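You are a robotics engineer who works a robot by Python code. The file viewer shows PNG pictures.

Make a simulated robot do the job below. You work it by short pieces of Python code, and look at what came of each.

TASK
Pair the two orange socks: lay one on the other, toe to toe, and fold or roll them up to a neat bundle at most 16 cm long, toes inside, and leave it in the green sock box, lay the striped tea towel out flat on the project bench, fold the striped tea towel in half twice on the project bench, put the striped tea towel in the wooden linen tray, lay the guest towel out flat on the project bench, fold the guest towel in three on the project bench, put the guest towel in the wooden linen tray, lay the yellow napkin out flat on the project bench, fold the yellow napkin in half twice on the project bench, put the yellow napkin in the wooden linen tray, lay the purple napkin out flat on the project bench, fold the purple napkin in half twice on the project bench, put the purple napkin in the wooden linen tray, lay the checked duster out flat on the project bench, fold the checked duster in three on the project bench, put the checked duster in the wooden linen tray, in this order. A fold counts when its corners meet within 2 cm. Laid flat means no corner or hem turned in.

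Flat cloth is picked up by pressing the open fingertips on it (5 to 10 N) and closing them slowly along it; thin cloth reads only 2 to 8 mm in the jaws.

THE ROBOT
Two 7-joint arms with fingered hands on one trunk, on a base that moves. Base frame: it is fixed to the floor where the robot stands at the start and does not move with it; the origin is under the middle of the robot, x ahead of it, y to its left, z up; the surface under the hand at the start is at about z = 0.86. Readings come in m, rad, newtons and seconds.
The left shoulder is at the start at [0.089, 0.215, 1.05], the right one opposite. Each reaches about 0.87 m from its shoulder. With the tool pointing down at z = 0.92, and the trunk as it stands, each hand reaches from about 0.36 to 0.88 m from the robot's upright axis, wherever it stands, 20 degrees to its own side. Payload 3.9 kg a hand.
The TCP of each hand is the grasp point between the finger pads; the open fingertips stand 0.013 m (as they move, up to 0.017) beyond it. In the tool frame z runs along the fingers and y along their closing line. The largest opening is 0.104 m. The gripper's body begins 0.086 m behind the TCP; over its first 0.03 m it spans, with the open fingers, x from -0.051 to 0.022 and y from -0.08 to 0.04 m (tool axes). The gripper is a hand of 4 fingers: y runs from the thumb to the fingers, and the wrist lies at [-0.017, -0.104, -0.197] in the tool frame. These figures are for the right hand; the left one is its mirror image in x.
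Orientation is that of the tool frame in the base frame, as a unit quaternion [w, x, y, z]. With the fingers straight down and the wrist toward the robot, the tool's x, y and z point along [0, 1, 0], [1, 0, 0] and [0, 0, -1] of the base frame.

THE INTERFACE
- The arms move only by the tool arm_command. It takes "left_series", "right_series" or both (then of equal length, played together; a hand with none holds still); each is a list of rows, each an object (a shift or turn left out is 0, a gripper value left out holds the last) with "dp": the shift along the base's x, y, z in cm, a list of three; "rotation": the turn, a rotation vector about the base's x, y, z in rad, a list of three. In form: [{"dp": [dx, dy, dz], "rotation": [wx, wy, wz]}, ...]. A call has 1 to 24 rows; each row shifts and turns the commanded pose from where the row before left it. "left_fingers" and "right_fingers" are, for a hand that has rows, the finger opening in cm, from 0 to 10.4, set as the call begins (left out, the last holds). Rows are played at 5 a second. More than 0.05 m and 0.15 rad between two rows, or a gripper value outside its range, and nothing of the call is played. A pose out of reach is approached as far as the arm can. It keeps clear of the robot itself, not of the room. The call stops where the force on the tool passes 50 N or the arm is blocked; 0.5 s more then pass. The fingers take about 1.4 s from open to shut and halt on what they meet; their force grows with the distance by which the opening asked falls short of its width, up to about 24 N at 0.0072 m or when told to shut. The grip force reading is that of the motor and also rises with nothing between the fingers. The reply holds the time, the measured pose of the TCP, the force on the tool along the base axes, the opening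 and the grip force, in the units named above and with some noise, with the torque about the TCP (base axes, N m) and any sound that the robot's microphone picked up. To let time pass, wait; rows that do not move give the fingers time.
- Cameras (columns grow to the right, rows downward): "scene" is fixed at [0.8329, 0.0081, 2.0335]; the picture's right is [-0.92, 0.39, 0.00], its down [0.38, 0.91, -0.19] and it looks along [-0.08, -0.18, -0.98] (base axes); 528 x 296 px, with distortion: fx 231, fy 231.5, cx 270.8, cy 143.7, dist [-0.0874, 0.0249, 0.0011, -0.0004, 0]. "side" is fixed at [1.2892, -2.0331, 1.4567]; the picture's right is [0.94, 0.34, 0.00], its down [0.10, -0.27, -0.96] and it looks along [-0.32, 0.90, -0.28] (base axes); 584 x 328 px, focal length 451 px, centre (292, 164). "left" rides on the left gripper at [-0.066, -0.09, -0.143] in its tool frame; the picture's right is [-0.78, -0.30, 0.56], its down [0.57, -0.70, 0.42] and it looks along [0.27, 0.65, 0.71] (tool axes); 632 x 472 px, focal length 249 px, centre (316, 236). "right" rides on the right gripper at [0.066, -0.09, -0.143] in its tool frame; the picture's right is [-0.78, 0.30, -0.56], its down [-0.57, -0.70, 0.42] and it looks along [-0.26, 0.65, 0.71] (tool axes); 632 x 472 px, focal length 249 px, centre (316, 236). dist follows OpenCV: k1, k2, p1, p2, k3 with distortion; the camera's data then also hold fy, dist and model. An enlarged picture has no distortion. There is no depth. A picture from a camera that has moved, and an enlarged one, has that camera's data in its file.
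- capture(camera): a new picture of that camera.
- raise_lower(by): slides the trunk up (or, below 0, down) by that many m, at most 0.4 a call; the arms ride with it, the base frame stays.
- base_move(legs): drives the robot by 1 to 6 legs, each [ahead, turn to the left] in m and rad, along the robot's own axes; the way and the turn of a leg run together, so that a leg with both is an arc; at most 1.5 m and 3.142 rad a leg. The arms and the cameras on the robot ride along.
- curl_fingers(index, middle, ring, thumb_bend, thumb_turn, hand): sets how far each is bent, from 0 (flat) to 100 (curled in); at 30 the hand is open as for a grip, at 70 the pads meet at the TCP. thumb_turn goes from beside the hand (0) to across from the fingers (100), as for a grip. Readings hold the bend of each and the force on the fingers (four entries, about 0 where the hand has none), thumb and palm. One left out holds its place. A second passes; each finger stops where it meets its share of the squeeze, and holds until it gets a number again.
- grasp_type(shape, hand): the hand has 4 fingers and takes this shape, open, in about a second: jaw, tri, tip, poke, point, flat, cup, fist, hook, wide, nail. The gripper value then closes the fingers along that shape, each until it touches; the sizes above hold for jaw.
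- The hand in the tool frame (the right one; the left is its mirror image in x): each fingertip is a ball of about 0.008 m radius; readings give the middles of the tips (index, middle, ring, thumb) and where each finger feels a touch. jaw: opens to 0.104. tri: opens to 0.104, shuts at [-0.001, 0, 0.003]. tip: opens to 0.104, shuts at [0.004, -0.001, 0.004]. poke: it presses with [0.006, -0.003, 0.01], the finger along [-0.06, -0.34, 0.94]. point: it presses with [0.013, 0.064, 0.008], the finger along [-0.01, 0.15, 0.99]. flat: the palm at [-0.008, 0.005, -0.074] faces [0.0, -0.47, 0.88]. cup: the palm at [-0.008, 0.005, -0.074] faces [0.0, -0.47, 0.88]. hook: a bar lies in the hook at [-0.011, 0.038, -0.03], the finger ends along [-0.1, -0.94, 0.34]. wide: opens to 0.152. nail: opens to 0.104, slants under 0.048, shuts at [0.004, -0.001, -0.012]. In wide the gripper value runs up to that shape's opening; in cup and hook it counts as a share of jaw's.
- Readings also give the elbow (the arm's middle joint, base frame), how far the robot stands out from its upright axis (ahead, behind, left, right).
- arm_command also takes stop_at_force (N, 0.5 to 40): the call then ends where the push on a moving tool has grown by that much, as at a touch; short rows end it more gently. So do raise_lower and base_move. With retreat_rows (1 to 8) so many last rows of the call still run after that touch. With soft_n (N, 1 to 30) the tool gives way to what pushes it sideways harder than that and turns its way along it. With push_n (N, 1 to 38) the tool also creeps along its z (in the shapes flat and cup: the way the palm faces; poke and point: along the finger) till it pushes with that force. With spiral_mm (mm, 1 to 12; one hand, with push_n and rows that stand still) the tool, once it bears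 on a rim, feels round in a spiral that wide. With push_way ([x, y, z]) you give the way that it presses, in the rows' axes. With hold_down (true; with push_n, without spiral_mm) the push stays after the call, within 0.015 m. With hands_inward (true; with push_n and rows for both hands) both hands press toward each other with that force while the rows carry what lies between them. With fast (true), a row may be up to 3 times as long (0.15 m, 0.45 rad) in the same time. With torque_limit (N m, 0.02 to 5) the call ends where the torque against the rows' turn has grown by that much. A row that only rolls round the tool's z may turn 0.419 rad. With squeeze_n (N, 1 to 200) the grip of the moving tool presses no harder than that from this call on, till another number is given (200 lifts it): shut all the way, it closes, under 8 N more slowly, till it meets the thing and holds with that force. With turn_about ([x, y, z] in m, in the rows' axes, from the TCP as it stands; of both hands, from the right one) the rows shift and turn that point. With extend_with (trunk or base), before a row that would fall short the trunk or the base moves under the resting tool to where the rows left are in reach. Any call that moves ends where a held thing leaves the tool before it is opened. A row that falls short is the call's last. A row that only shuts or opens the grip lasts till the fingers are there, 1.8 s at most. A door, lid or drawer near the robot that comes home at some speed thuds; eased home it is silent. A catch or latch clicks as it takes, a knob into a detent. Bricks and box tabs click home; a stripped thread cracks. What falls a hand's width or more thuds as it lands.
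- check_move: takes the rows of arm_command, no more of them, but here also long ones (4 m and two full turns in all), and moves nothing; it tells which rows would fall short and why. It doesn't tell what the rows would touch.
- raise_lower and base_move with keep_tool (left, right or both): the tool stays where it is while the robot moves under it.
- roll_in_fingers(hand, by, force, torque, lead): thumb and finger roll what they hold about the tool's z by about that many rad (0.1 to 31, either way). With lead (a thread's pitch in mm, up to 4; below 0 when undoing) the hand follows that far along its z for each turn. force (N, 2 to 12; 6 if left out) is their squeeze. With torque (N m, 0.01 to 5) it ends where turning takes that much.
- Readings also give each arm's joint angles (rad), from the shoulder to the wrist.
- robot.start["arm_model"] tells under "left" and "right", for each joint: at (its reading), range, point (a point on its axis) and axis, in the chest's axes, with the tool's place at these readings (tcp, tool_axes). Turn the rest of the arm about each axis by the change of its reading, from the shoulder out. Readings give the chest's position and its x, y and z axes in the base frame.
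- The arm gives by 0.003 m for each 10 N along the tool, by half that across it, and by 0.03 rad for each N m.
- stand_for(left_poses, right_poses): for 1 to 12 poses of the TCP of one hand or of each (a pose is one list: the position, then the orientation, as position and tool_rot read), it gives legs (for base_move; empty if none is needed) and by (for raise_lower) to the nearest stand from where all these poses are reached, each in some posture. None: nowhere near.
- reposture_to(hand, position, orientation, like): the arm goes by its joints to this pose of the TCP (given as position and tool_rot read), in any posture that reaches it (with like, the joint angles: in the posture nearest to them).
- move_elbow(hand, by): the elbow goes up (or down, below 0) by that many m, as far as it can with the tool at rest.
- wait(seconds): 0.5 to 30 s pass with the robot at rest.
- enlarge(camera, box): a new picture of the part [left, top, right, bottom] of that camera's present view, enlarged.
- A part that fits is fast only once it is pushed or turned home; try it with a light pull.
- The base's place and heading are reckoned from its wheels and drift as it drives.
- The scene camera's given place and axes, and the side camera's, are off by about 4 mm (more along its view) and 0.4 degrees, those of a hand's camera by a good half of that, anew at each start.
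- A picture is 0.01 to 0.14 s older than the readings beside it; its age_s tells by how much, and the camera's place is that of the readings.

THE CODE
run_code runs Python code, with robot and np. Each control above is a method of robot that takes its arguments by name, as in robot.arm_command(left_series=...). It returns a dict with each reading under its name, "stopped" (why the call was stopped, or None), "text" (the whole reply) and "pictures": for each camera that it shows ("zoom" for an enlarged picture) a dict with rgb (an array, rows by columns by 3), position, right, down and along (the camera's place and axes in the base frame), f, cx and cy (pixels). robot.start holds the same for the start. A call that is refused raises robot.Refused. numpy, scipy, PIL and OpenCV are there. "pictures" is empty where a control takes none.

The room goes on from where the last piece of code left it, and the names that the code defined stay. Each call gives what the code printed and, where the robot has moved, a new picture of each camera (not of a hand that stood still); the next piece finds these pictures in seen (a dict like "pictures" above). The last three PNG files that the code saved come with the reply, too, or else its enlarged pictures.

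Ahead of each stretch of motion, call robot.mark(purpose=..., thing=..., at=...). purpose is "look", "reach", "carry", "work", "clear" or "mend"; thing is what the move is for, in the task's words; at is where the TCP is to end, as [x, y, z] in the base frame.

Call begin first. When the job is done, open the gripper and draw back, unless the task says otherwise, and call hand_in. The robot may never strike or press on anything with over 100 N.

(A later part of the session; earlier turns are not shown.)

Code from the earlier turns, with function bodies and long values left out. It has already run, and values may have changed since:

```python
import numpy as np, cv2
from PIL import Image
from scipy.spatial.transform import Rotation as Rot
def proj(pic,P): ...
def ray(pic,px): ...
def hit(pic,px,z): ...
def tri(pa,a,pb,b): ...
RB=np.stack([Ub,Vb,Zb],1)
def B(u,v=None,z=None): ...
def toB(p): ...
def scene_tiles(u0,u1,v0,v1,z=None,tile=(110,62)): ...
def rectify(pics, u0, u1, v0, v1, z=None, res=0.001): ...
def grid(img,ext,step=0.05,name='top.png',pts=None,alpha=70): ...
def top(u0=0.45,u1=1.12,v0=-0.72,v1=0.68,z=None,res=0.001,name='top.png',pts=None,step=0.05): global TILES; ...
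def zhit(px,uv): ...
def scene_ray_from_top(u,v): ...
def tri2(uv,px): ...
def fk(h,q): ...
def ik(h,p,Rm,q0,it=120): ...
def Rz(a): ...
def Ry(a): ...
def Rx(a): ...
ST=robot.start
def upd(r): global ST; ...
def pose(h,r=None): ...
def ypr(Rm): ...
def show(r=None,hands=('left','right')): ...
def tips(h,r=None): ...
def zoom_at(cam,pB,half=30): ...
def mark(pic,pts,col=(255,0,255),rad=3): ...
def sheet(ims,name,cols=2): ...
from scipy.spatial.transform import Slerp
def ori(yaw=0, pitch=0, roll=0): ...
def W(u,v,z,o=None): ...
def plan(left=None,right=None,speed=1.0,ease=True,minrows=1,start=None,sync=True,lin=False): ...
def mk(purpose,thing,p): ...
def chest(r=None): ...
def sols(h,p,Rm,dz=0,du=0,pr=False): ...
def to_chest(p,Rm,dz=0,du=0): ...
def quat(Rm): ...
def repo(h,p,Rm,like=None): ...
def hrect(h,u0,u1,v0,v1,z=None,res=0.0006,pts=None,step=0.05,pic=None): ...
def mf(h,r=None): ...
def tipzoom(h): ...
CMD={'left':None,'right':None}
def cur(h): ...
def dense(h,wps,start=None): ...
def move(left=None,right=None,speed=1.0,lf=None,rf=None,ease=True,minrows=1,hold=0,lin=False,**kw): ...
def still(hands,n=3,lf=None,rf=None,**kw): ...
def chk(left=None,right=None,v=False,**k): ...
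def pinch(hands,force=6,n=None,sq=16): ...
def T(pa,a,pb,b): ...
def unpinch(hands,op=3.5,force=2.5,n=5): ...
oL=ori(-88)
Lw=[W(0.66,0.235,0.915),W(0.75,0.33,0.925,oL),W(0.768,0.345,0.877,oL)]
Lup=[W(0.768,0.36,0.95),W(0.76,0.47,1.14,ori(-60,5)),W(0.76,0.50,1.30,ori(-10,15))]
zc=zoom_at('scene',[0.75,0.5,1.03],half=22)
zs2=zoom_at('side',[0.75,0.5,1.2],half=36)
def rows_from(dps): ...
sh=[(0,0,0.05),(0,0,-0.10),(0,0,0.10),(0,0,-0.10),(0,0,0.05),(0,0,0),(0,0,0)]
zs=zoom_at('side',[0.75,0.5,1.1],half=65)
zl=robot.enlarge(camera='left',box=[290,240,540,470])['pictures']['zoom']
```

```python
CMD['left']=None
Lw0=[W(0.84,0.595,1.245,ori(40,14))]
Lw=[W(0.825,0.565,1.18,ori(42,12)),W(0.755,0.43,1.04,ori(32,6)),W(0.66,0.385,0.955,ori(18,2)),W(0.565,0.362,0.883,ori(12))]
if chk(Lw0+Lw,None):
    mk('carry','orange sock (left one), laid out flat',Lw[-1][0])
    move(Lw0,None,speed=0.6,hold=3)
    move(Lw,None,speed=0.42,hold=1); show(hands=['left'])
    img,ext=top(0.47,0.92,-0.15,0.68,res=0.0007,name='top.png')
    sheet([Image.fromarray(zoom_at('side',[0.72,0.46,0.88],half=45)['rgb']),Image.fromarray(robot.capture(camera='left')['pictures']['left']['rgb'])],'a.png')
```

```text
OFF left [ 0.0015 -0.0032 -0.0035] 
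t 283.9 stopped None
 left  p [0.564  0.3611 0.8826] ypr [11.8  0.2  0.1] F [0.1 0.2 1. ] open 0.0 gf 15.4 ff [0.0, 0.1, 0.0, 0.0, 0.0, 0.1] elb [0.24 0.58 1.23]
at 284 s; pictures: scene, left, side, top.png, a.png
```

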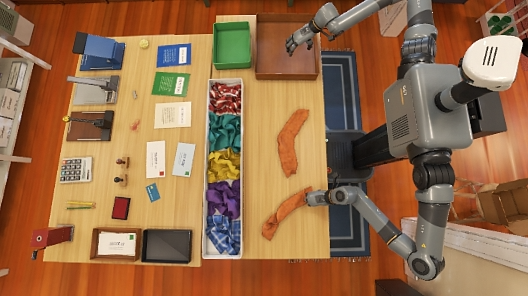

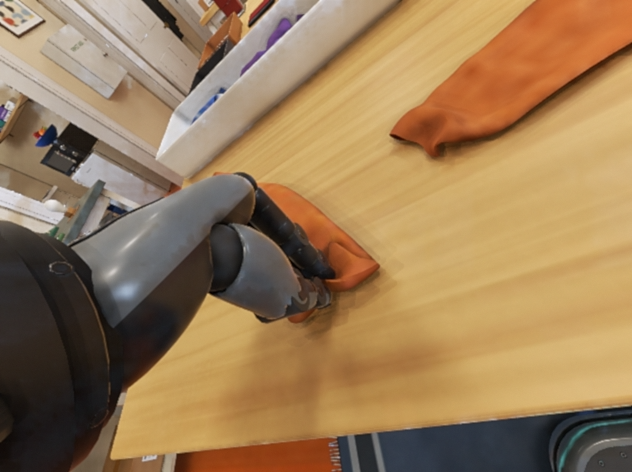

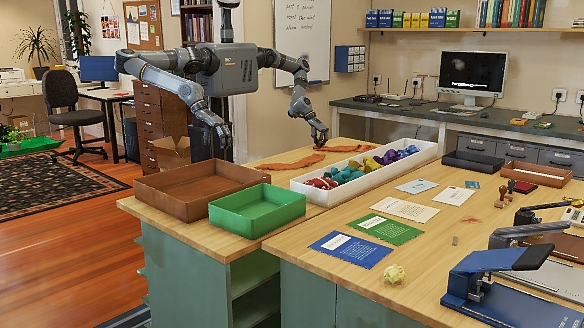

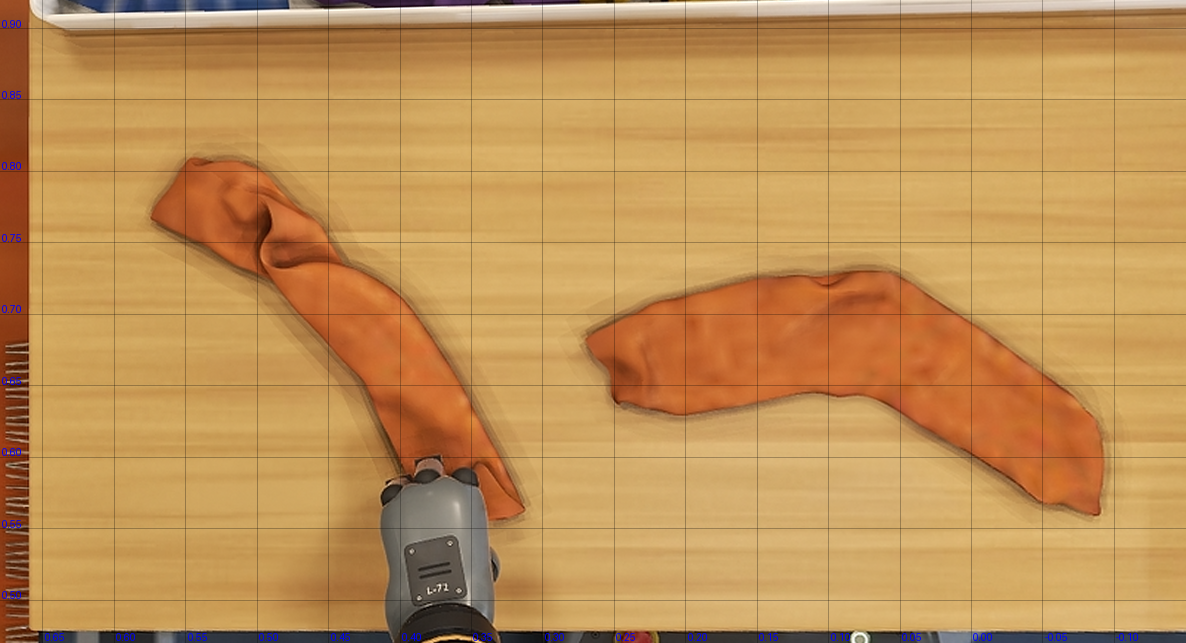

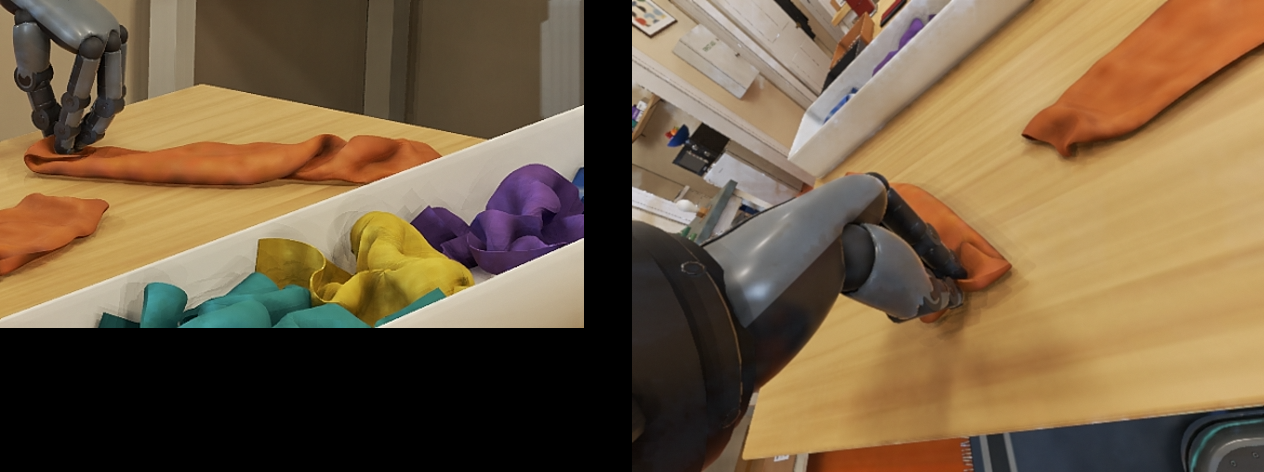

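```python
mk('clear','orange sock (left one)',[0.74,0.58,0.98])
move([W(0.552,0.358,0.888)],None,speed=0.3)
still(['left'],3,lf=3.5)
move([W(0.555,0.37,0.93),W(0.68,0.58,0.99,ori(-25))],None,speed=0.7,hold=1); show(hands=['left'])
img,ext=rectify(scene_tiles(0.5,0.85,0.27,0.62,tile=(72,40)),0.5,0.85,0.27,0.62,res=0.0005); a=grid(img,ext,name='top.png',alpha=30)
sheet([Image.fromarray(zoom_at('side',[0.68,0.44,0.88],half=40)['rgb']),Image.fromarray(robot.capture(camera='left')['pictures']['left']['rgb'])],'a.png')
```

```text
t 289.4 stopped None
 left  p [0.678  0.5809 0.9893] ypr [-25.4   0.2   0.2] F [-0.1  1.  -0.2] open 0.0335 gf 0.0 ff [0.0, 0.1, 0.0, 0.1, 0.0, 0.0] elb [0.35 0.53 1.42]
at 289 s; pictures: scene, left, side, top.png, a.png
```

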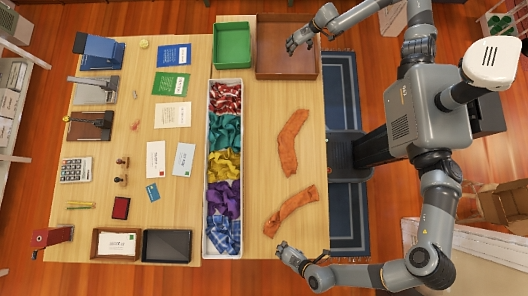

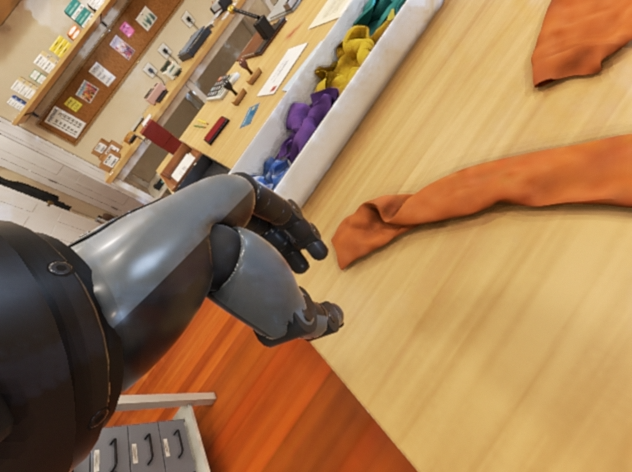

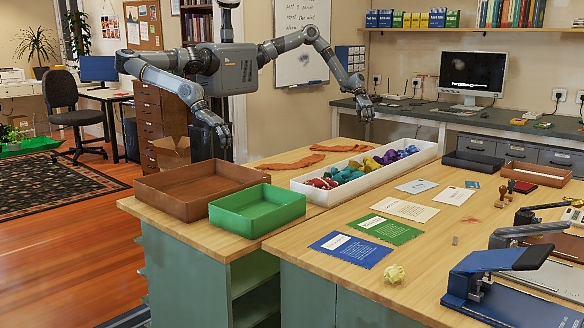

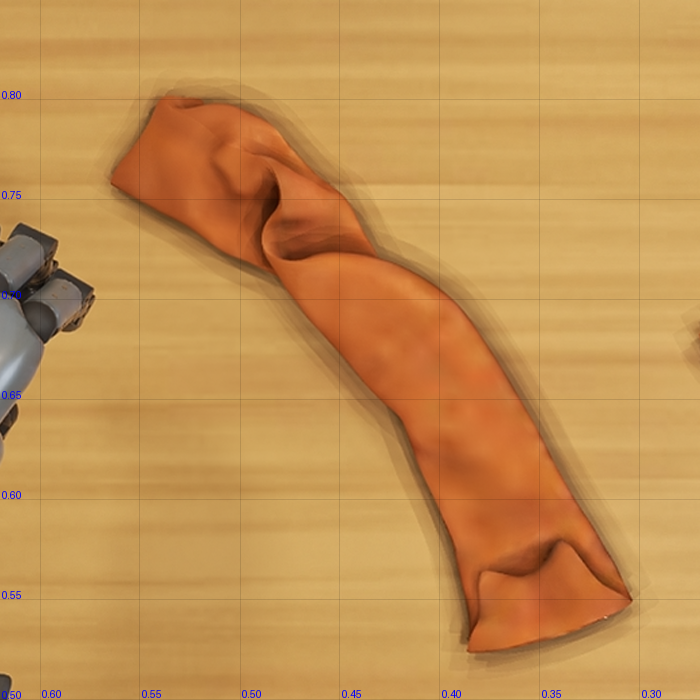

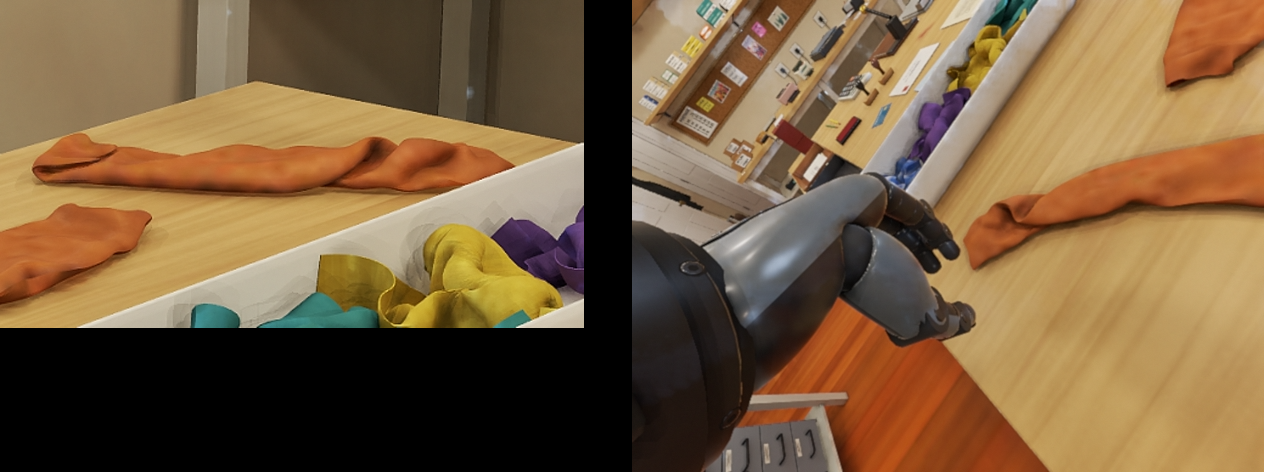

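```python
for dz in (0,-0.08,-0.14):
    for yaw,roll in ((-110,12),(-95,8),(-85,0),(-85,10),(-75,0)):
        s=sols('left',[0.772,0.525,0.875],ori(yaw,0,roll),dz=dz); print(dz,yaw,roll,round(max([x[0] for x in s]),2) if s else None, np.round(max(s,key=lambda x:x[0])[1],2) if s else '')
print(ST['left_joint angles'],ST['chest position'])
```

```text
0 -110 12 None 
0 -95 8 None 
0 -85 0 None 
0 -85 10 0.53 [ 0.77  0.78 -0.37  0.56  1.59 -1.42 -1.96]
0 -75 0 None 
-0.08 -110 12 None 
-0.08 -95 8 0.5 [ 0.97  0.99 -0.9   0.65  2.05 -1.5  -1.99]
-0.08 -85 0 0.4 [ 1.01  0.85 -0.73  0.44  1.84 -1.59 -1.83]
-0.08 -85 10 0.72 [ 0.86  1.14 -0.91  0.93  2.14 -1.28 -1.79]
-0.08 -75 0 0.64 [ 0.92  1.05 -0.92  0.77  2.09 -1.37 -1.59]
-0.14 -110 12 0.31 [ 1.05  1.02 -0.88  0.66  2.03 -1.69 -2.17]
-0.14 -95 8 0.47 [ 0.98  1.12 -0.89  0.84  2.09 -1.53 -1.86]
-0.14 -85 0 0.44 [ 1.02  1.07 -0.9   0.74  2.06 -1.56 -1.67]
-0.14 -85 10 0.68 [ 0.89  1.25 -0.89  1.06  2.16 -1.33 -1.7 ]
-0.14 -75 0 0.6 [ 0.95  1.17 -0.9   0.93  2.11 -1.4  -1.48]
[-1.159, 2.34, 0.12, 1.531, 0.703, 0.501, 1.121] [0.1854, 0.0001, 1.3075]
at 289 s; pictures: none, as the robot has not moved
```

```python
oL=ori(-87,-3,10)
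mk('reach','orange sock (left one), cuff',[0.77,0.526,0.876])
repo('left',[0.755,0.535,0.95],oL,[0.78,0.9,-0.4,0.9,1.7,-1.45,-1.75]); CMD['left']=None; print(ST['left_joint angles'])
Lw=[W(0.769,0.526,0.905,oL),W(0.769,0.526,0.877,oL)]
Lup=[W(0.755,0.52,0.95),W(0.69,0.42,1.15,ori(-80,3,4)),W(0.68,0.36,1.30,ori(-75,8))]
if chk(Lw+Lup,None):
    move(Lw,None,speed=0.5,lf=3.0)
    pinch(['left'])
    Image.fromarray(tipzoom('left')['rgb']).save('b.png')
    mk('carry','orange sock (left one), hung to open out',Lup[-1][0])
    move(Lup,None,speed=0.65,squeeze_n=16,hold=4); show(hands=['left'])
    upd(robot.wait(seconds=0.8))
    sheet([Image.fromarray(zoom_at('side',[0.68,0.36,1.1],half=75)['rgb']),Image.fromarray(robot.enlarge(camera='left',box=[280,230,600,470])['pictures']['zoom']['rgb'])],'a.png')
```

```text
[0.625, 1.035, -0.438, 1.031, 1.742, -1.436, -1.726]
pinch [('left', np.float64(0.8756), 0.0002, 6.8, [-0.0, -1.2, 5.3])]
t 301.7 stopped None
 left  p [0.679  0.3582 1.2994] ypr [-75.4  -7.7  -0.3] F [-0.5  0.2  0. ] open 0.0002 gf 16.1 ff [0.0, 0.0, 0.0, 0.0, 0.0, 0.1] elb [0.36 0.56 1.31]
at 303 s; pictures: scene, left, side, b.png, a.png
```

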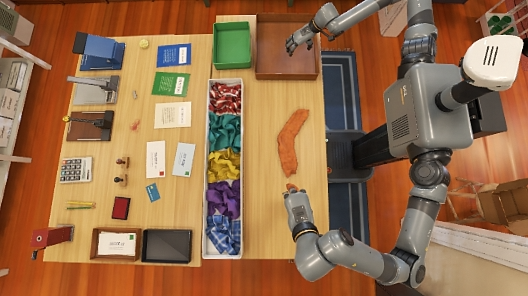

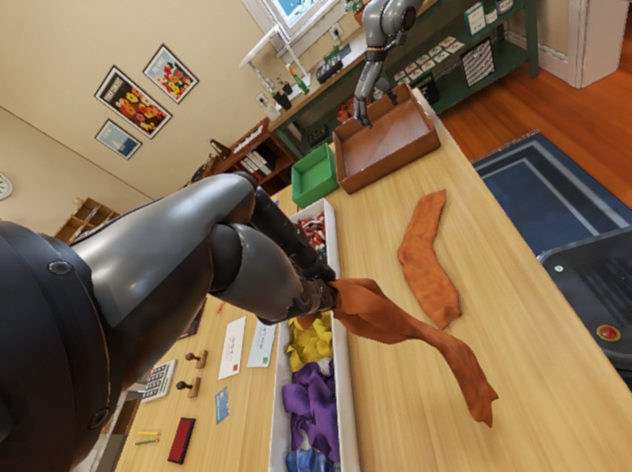

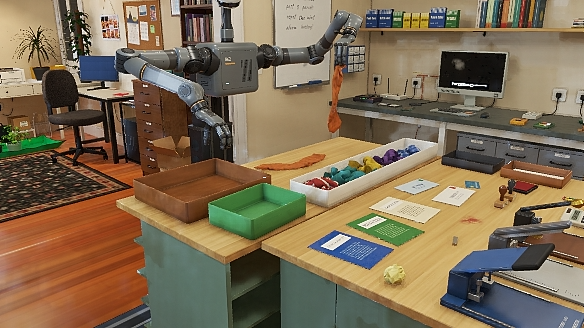

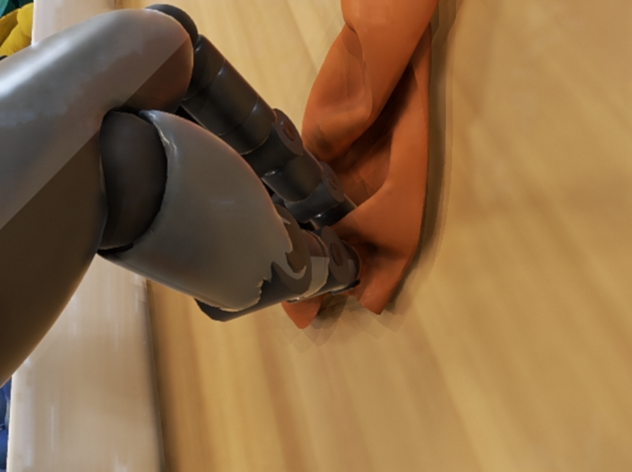

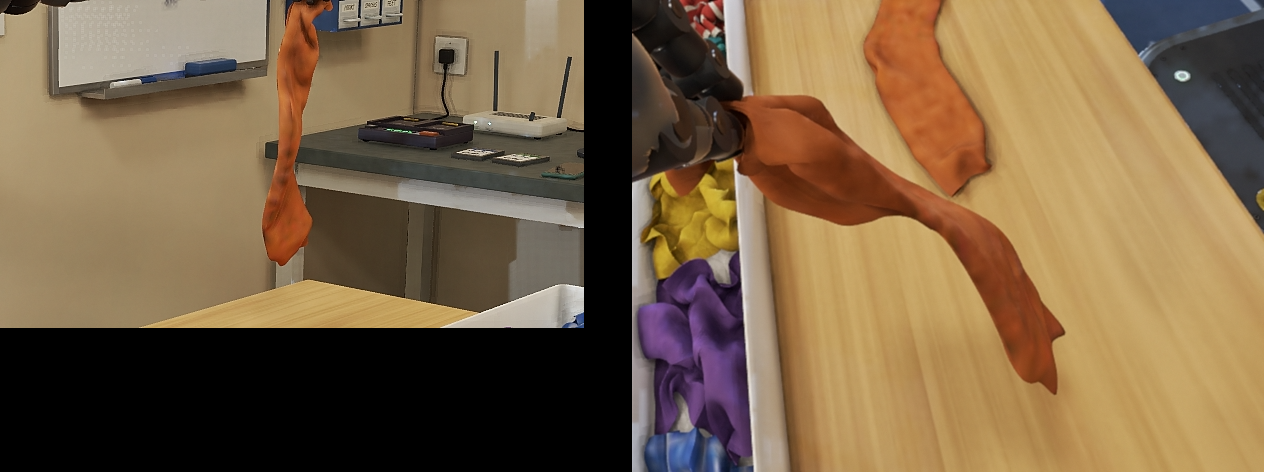

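```python
zs1=zoom_at('side',[0.67,0.36,1.2],half=36); zs=zoom_at('side',[0.66,0.36,1.03],half=36); zl=robot.enlarge(camera='left',box=[400,310,540,440])['pictures']['zoom']; zl2=robot.enlarge(camera='left',box=[310,260,460,370])['pictures']['zoom']
sheet([Image.fromarray(z['rgb']) for z in (zs1,zl2,zs,zl)],'a.png')
```

```text
at 305 s; pictures: a.png
```

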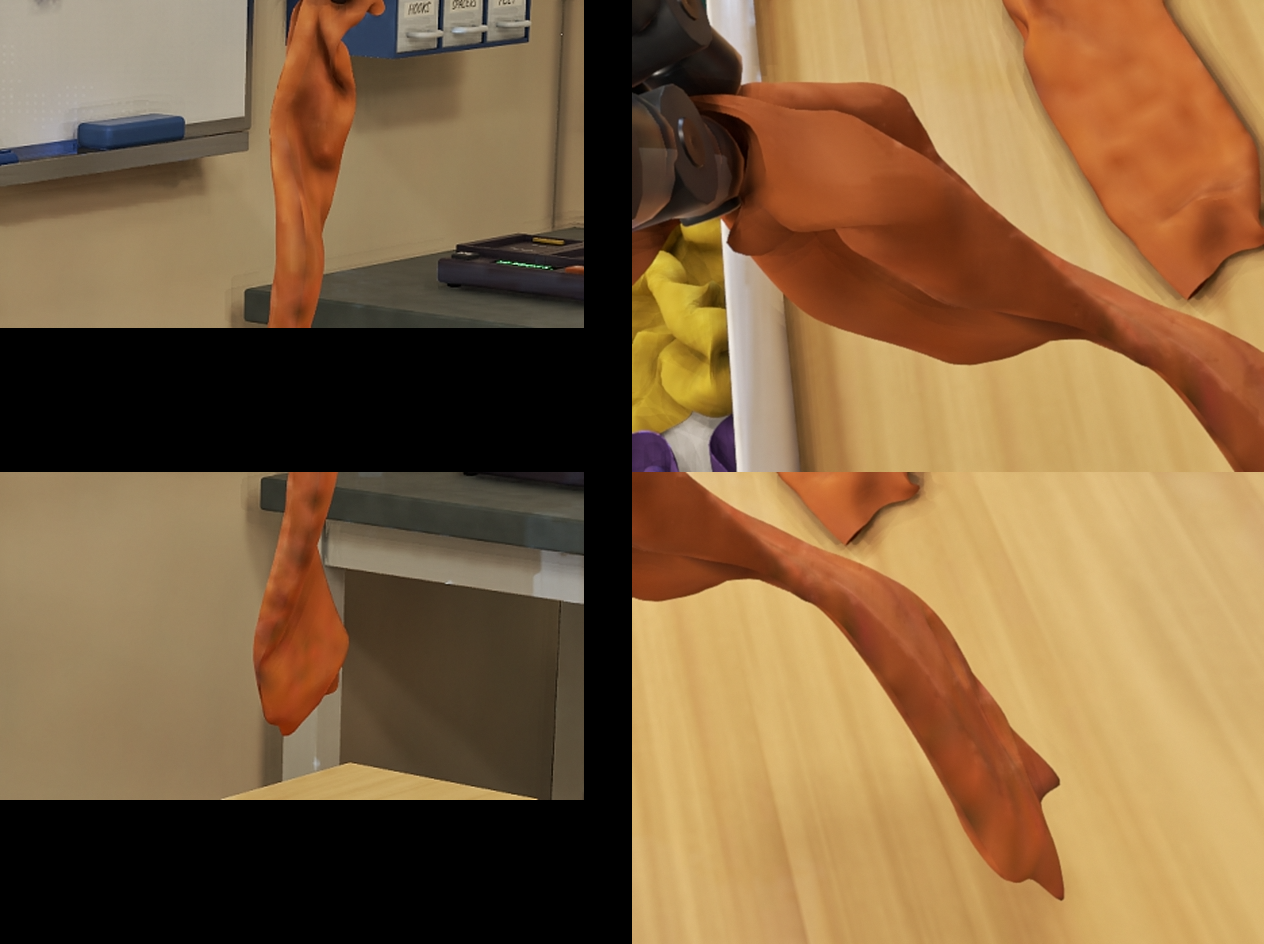

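```python
for n,a in dict(L1=(429,425),L2=(426,309),L3=(385,408)).items():
    for m,b in dict(S1=(286,263),S2=(334,218),S3=(268,252),S4=(347,170)).items():
        print(n,m,T(zl,a,zs,b))
print(np.round(toB(zl['position']),3))
```

```text
L1 S1 (array([0.624, 0.423, 0.956]), np.float64(0.0262))
L1 S2 (array([0.634, 0.433, 0.984]), np.float64(0.0045))
L1 S3 (array([0.619, 0.42 , 0.963]), np.float64(0.0372))
L1 S4 (array([0.634, 0.437, 1.013]), np.float64(0.0134))
L2 S1 (array([0.623, 0.399, 0.959]), np.float64(0.0056))
L2 S2 (array([0.632, 0.41 , 0.988]), np.float64(0.0341))
L2 S3 (array([0.618, 0.396, 0.966]), np.float64(0.0058))
L2 S4 (array([0.633, 0.415, 1.017]), np.float64(0.041))
L3 S1 (array([0.634, 0.416, 0.959]), np.float64(0.0322))
L3 S2 (array([0.642, 0.426, 0.986]), np.float64(0.0013))
L3 S3 (array([0.628, 0.412, 0.966]), np.float64(0.043))
L3 S4 (array([0.643, 0.43 , 1.015]), np.float64(0.0079))
[0.589 0.447 1.429]
at 305 s; pictures: none, as the robot has not moved
```

```python
Lw0=[W(0.68,0.10,1.29,ori(-50,6)),W(0.648,-0.09,1.245,ori(-28,4))]
Lw=[W(0.655,-0.065,1.175,ori(-30,3)),W(0.703,0.06,1.045,ori(-45,2)),W(0.685,0.15,0.96,ori(-55)),W(0.665,0.235,0.888,ori(-55))]
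if chk(Lw0+Lw,None):
    mk('carry','orange sock (left one), onto the other, toe to toe',Lw[-1][0])
    move(Lw0,None,speed=0.55,hold=5); show(hands=['left'])
    zs=zoom_at('side',[0.6,-0.08,0.95],half=45); zl=robot.capture(camera='left')['pictures']['left']; zr=robot.capture(camera='right')['pictures']['right']
    sheet([Image.fromarray(z['rgb']) for z in (zs,zl,zr)],'a.png')
```

```text
t 309.4 stopped None
 left  p [ 0.6492 -0.088   1.2463] ypr [-27.8  -4.    0. ] F [-0.4 -0.6 -0.3] open 0.0002 gf 15.8 ff [0.0, 0.0, 0.0, 0.0, 0.0, 0.0] elb [0.55 0.32 1.34]
at 310 s; pictures: scene, left, side, a.png
```

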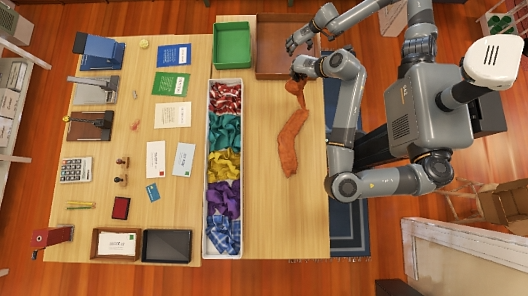

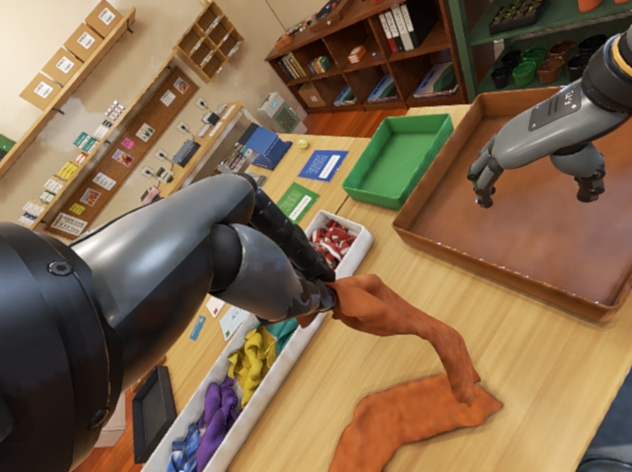

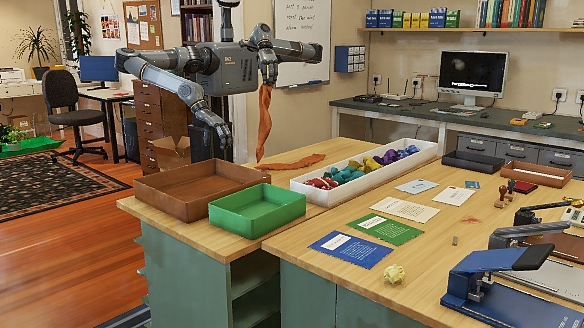

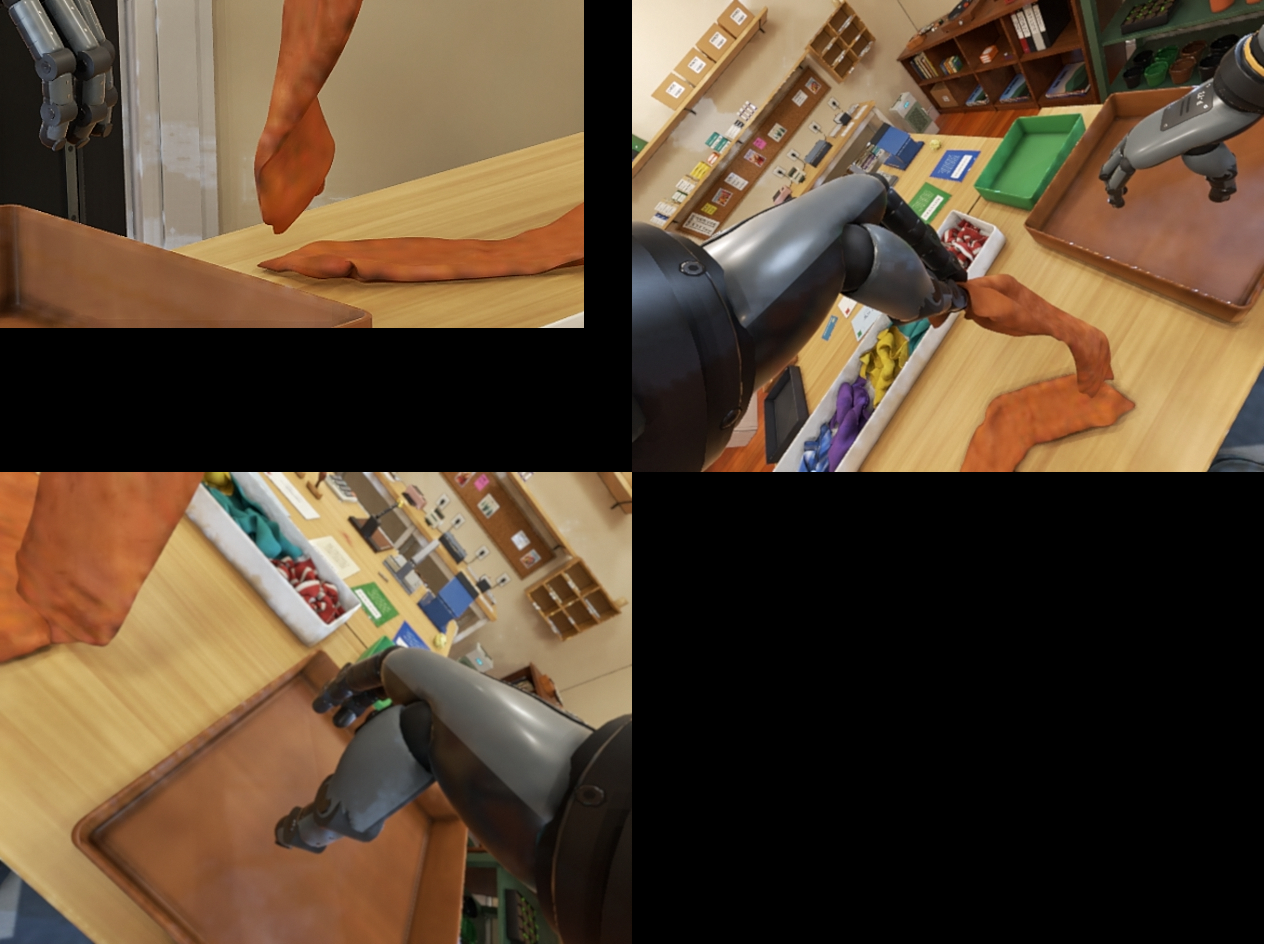

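```python
upd(robot.wait(seconds=2.0))
zs=zoom_at('side',[0.6,-0.08,0.95],half=36); zl=robot.enlarge(camera='left',box=[400,310,540,440])['pictures']['zoom']; zr=robot.enlarge(camera='right',box=[0,0,260,220])['pictures']['zoom']; zc=zoom_at('scene',[0.6,-0.08,0.92],half=26)
sheet([Image.fromarray(z['rgb']) for z in (zs,zl,zr,zc)],'a.png')
```

```text
at 316 s; pictures: scene, side, a.png
```

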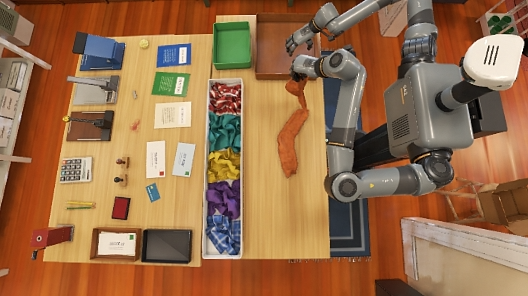

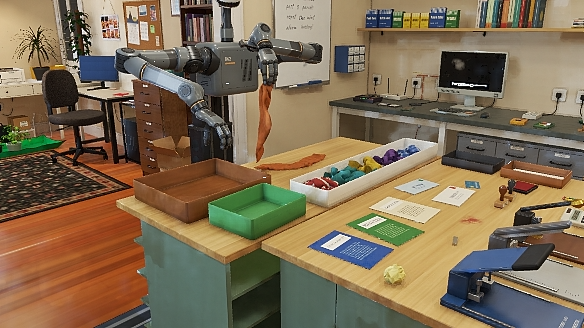

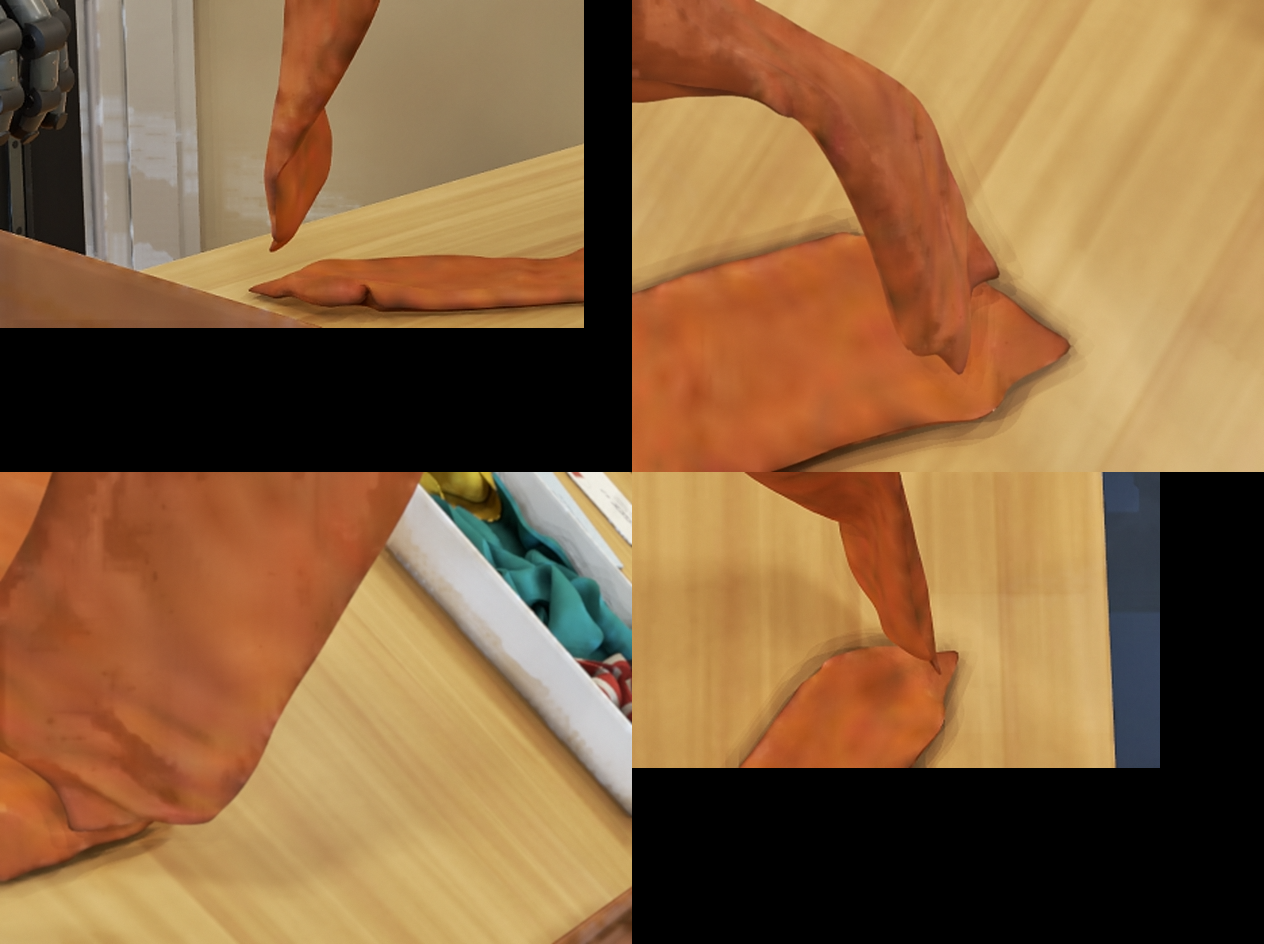

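```python
t1=T(zl,(365,274),zs,(273,250)); t2=T(zl,(329,373),zc,(306,200)); print(t1,t2)
tc=(t1[0]+t2[0])/2; dxy=np.array([0.576,-0.098])-tc[:2]; print(tc,dxy)
p0=pose('left')[0]; P0=np.r_[p0[:2]+dxy,1.222]
Lw=[(P0,None),(np.r_[P0[:2]+[0.018,0.03],1.165],ori(-30,3)),W(0.703,0.05,1.04,ori(-45,2)),W(0.685,0.145,0.955,ori(-55)),W(0.666,0.228,0.888,ori(-55))]
if np.linalg.norm(dxy)<0.07 and chk(Lw,None):
    move(Lw[:1],None,speed=0.25,hold=2)
    move(Lw[1:],None,speed=0.35,hold=1); show(hands=['left'])
    img,ext=top(0.5,0.82,-0.18,0.35,res=0.0005,name='top.png')
    sheet([Image.fromarray(zoom_at('side',[0.65,0.08,0.88],half=50)['rgb']),Image.fromarray(robot.capture(camera='left')['pictures']['left']['rgb'])],'a.png')
```

```text
(array([ 0.585, -0.09 ,  0.902]), np.float64(0.0058)) (array([ 0.578, -0.056,  0.922]), np.float64(0.0047))
[ 0.5815 -0.073   0.912 ] [-0.0055 -0.025 ]
t 324.5 stopped None
 left  p [0.6661 0.2284 0.8865] ypr [-54.7  -0.    0.1] F [-0.3 -0.2 -0.4] open 0.0002 gf 15.6 ff [0.1, 0.0, 0.0, 0.0, 0.0, 0.1] elb [0.4  0.54 1.26]
at 325 s; pictures: scene, left, side, top.png, a.png
```

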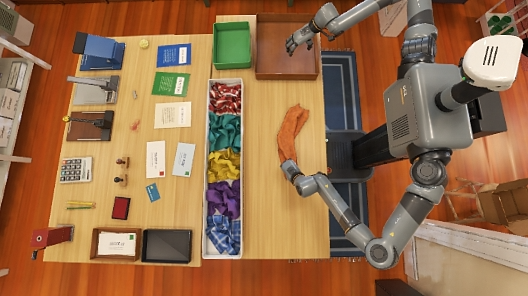

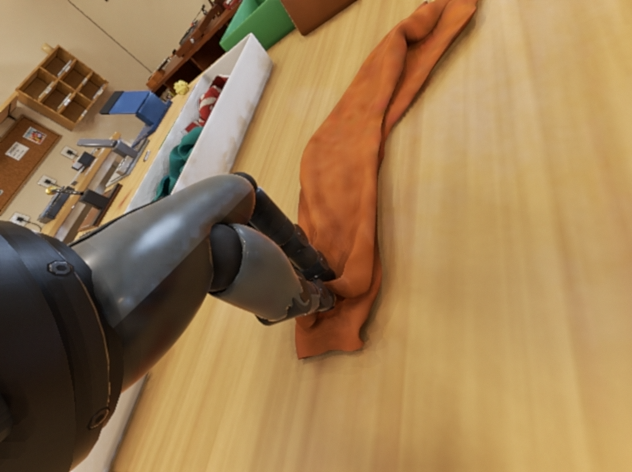

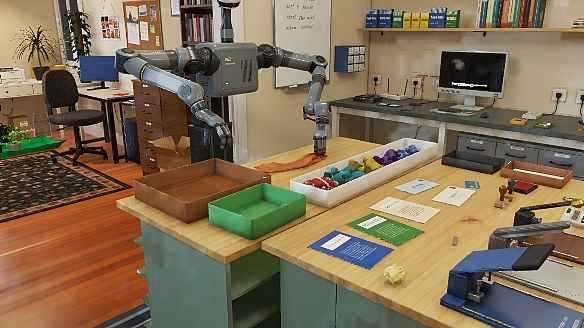

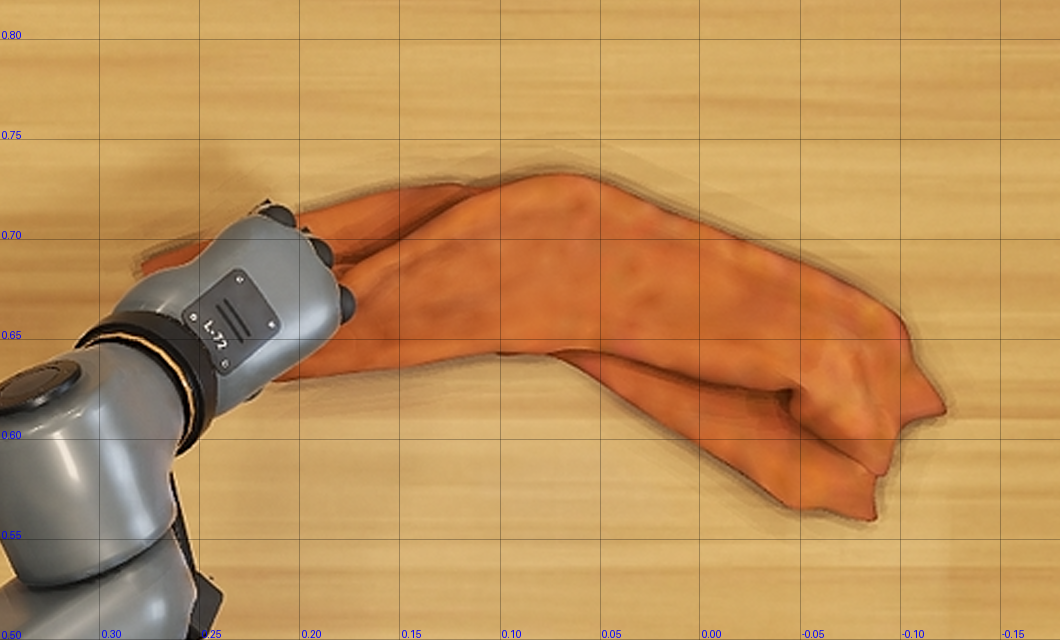

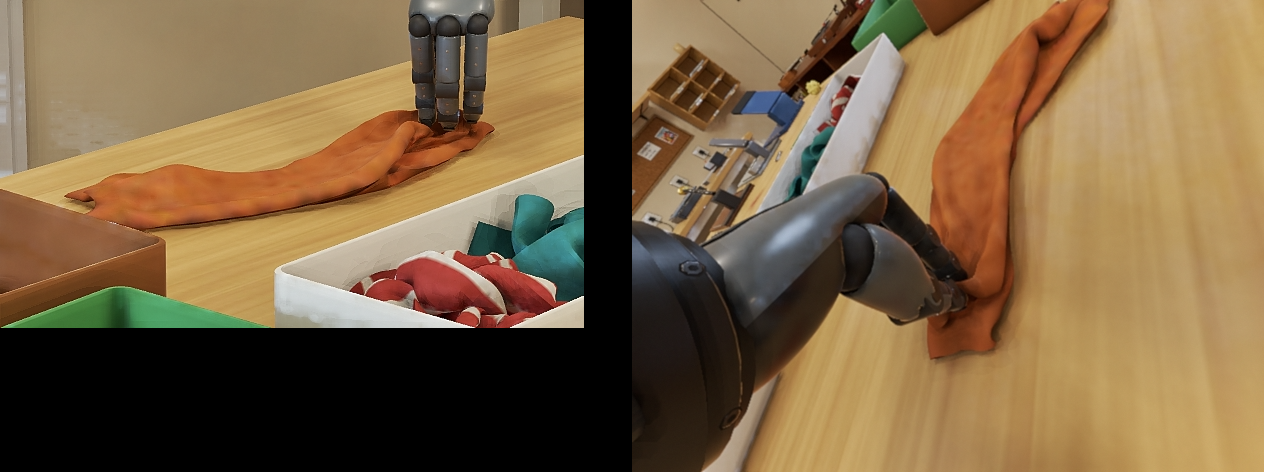

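```python
mk('clear','orange socks',[0.62,0.42,1.0])
move([W(0.667,0.236,0.880)],None,speed=0.3)
unpinch(['left'],4.5,force=2.0,n=5); show(hands=['left'])
move([W(0.667,0.24,0.92),W(0.64,0.40,1.0,ori(-50))],None,speed=0.7,hold=1)
img,ext=top(0.5,0.82,-0.18,0.35,res=0.0005,name='top.png')
sheet([Image.fromarray(zoom_at('side',[0.65,0.08,0.88],half=50)['rgb']),Image.fromarray(robot.enlarge(camera='left',box=[330,0,630,280])['pictures']['zoom']['rgb'])],'a.png')
```

```text
t 328.3 stopped None
 left  p [0.6664 0.237  0.876 ] ypr [-54.7  -0.    0.1] F [-0.2  1.   1.8] open 0.0453 gf 0.1 ff [0.0, 0.1, 0.0, 0.1, 0.1, 0.0] elb [0.41 0.54 1.25]
at 331 s; pictures: scene, left, side, top.png, a.png
```

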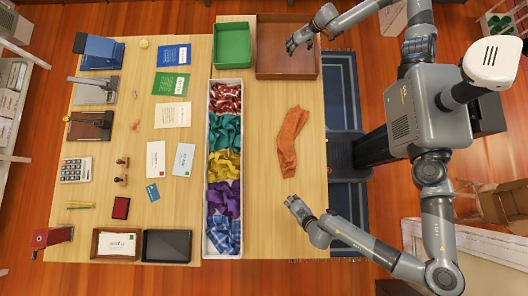

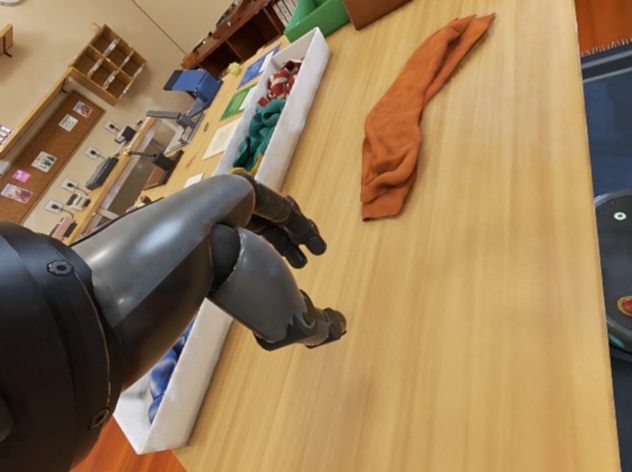

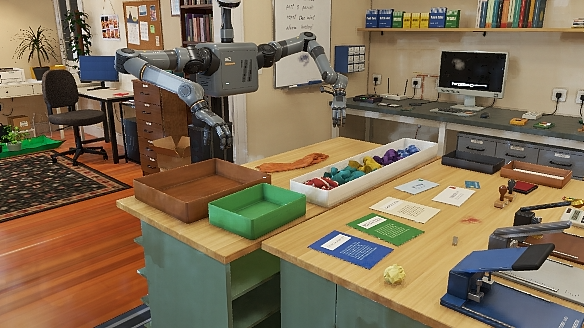

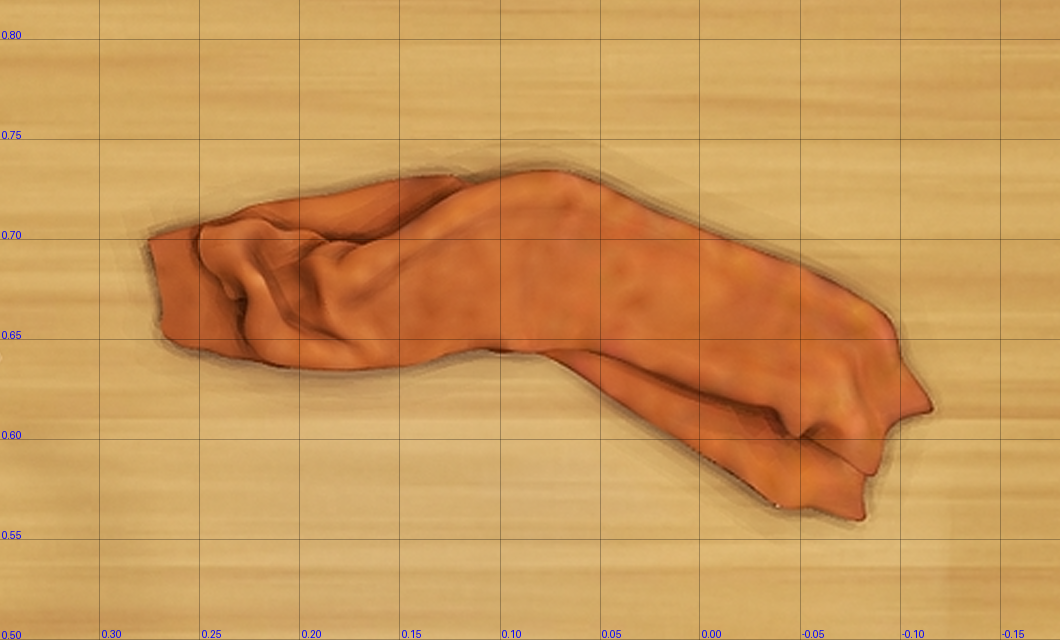

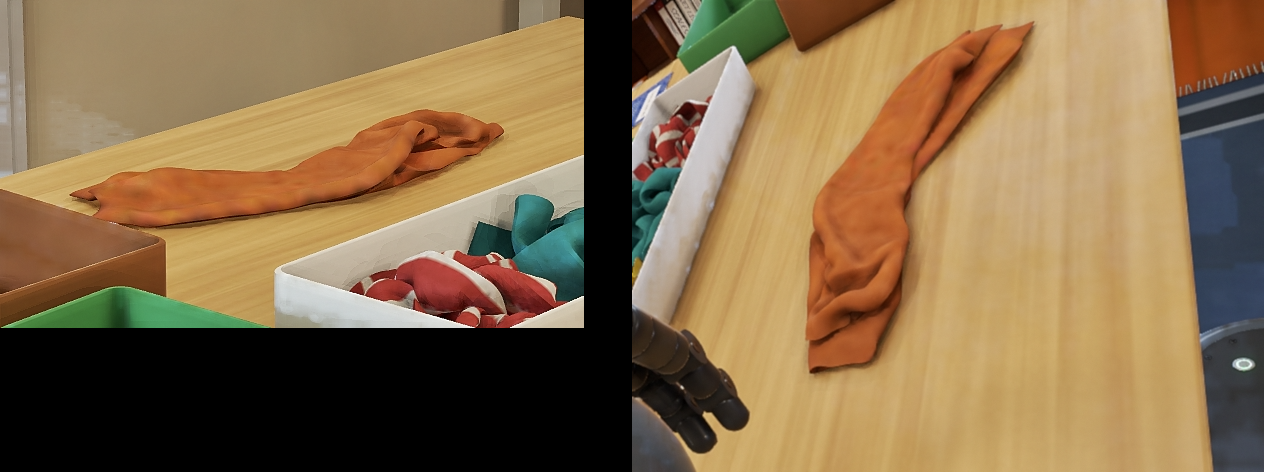

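```python
oR=ori(-28); P=np.array([0.611,-0.066]); ax=np.array([0.52,0.855])
def arc(P,Q,z0,z1,h,o0=None,o1=None,n=5):
    out=[]
    for a in np.linspace(0,np.pi,n+1)[1:]:
        t=(1-np.cos(a))/2; o=None
        if o0 is not None: o=Slerp([0,1],Rot.from_matrix([o0,o1]))(a/np.pi).as_matrix()
        out.append((np.r_[P+(Q-P)*t, z0+(z1-z0)*t+h*np.sin(a)],o))
    return out
Rw=[W(0.61,-0.2,0.99,ori(-5)),W(0.611,-0.07,0.925,oR),(np.r_[P,0.882],oR)]
F=arc(P,P+ax*0.135,0.878,0.898,0.058,oR,ori(-22,0,-22))
if chk(None,Rw+F):
    mk('reach','orange socks, toes',Rw[-1][0])
    move(None,Rw,speed=0.6,rf=5.2)
    pinch(['right'],force=7)
    Image.fromarray(tipzoom('right')['rgb']).save('b.png')
    mk('work','orange socks, fold toes to heel',F[-1][0])
    move(None,F[:2],speed=0.35,squeeze_n=20); 
    sheet([Image.fromarray(zoom_at('side',[0.63,-0.02,0.89],half=40)['rgb']),Image.fromarray(robot.enlarge(camera='left',box=[400,0,550,130])['pictures']['zoom']['rgb'])],'a.png')
```

```text
pinch [('right', np.float64(0.8744), 0.0002, 7.4, [-0.6, 0.7, 6.9])]
at 340 s; pictures: scene, right, side, b.png, a.png
```

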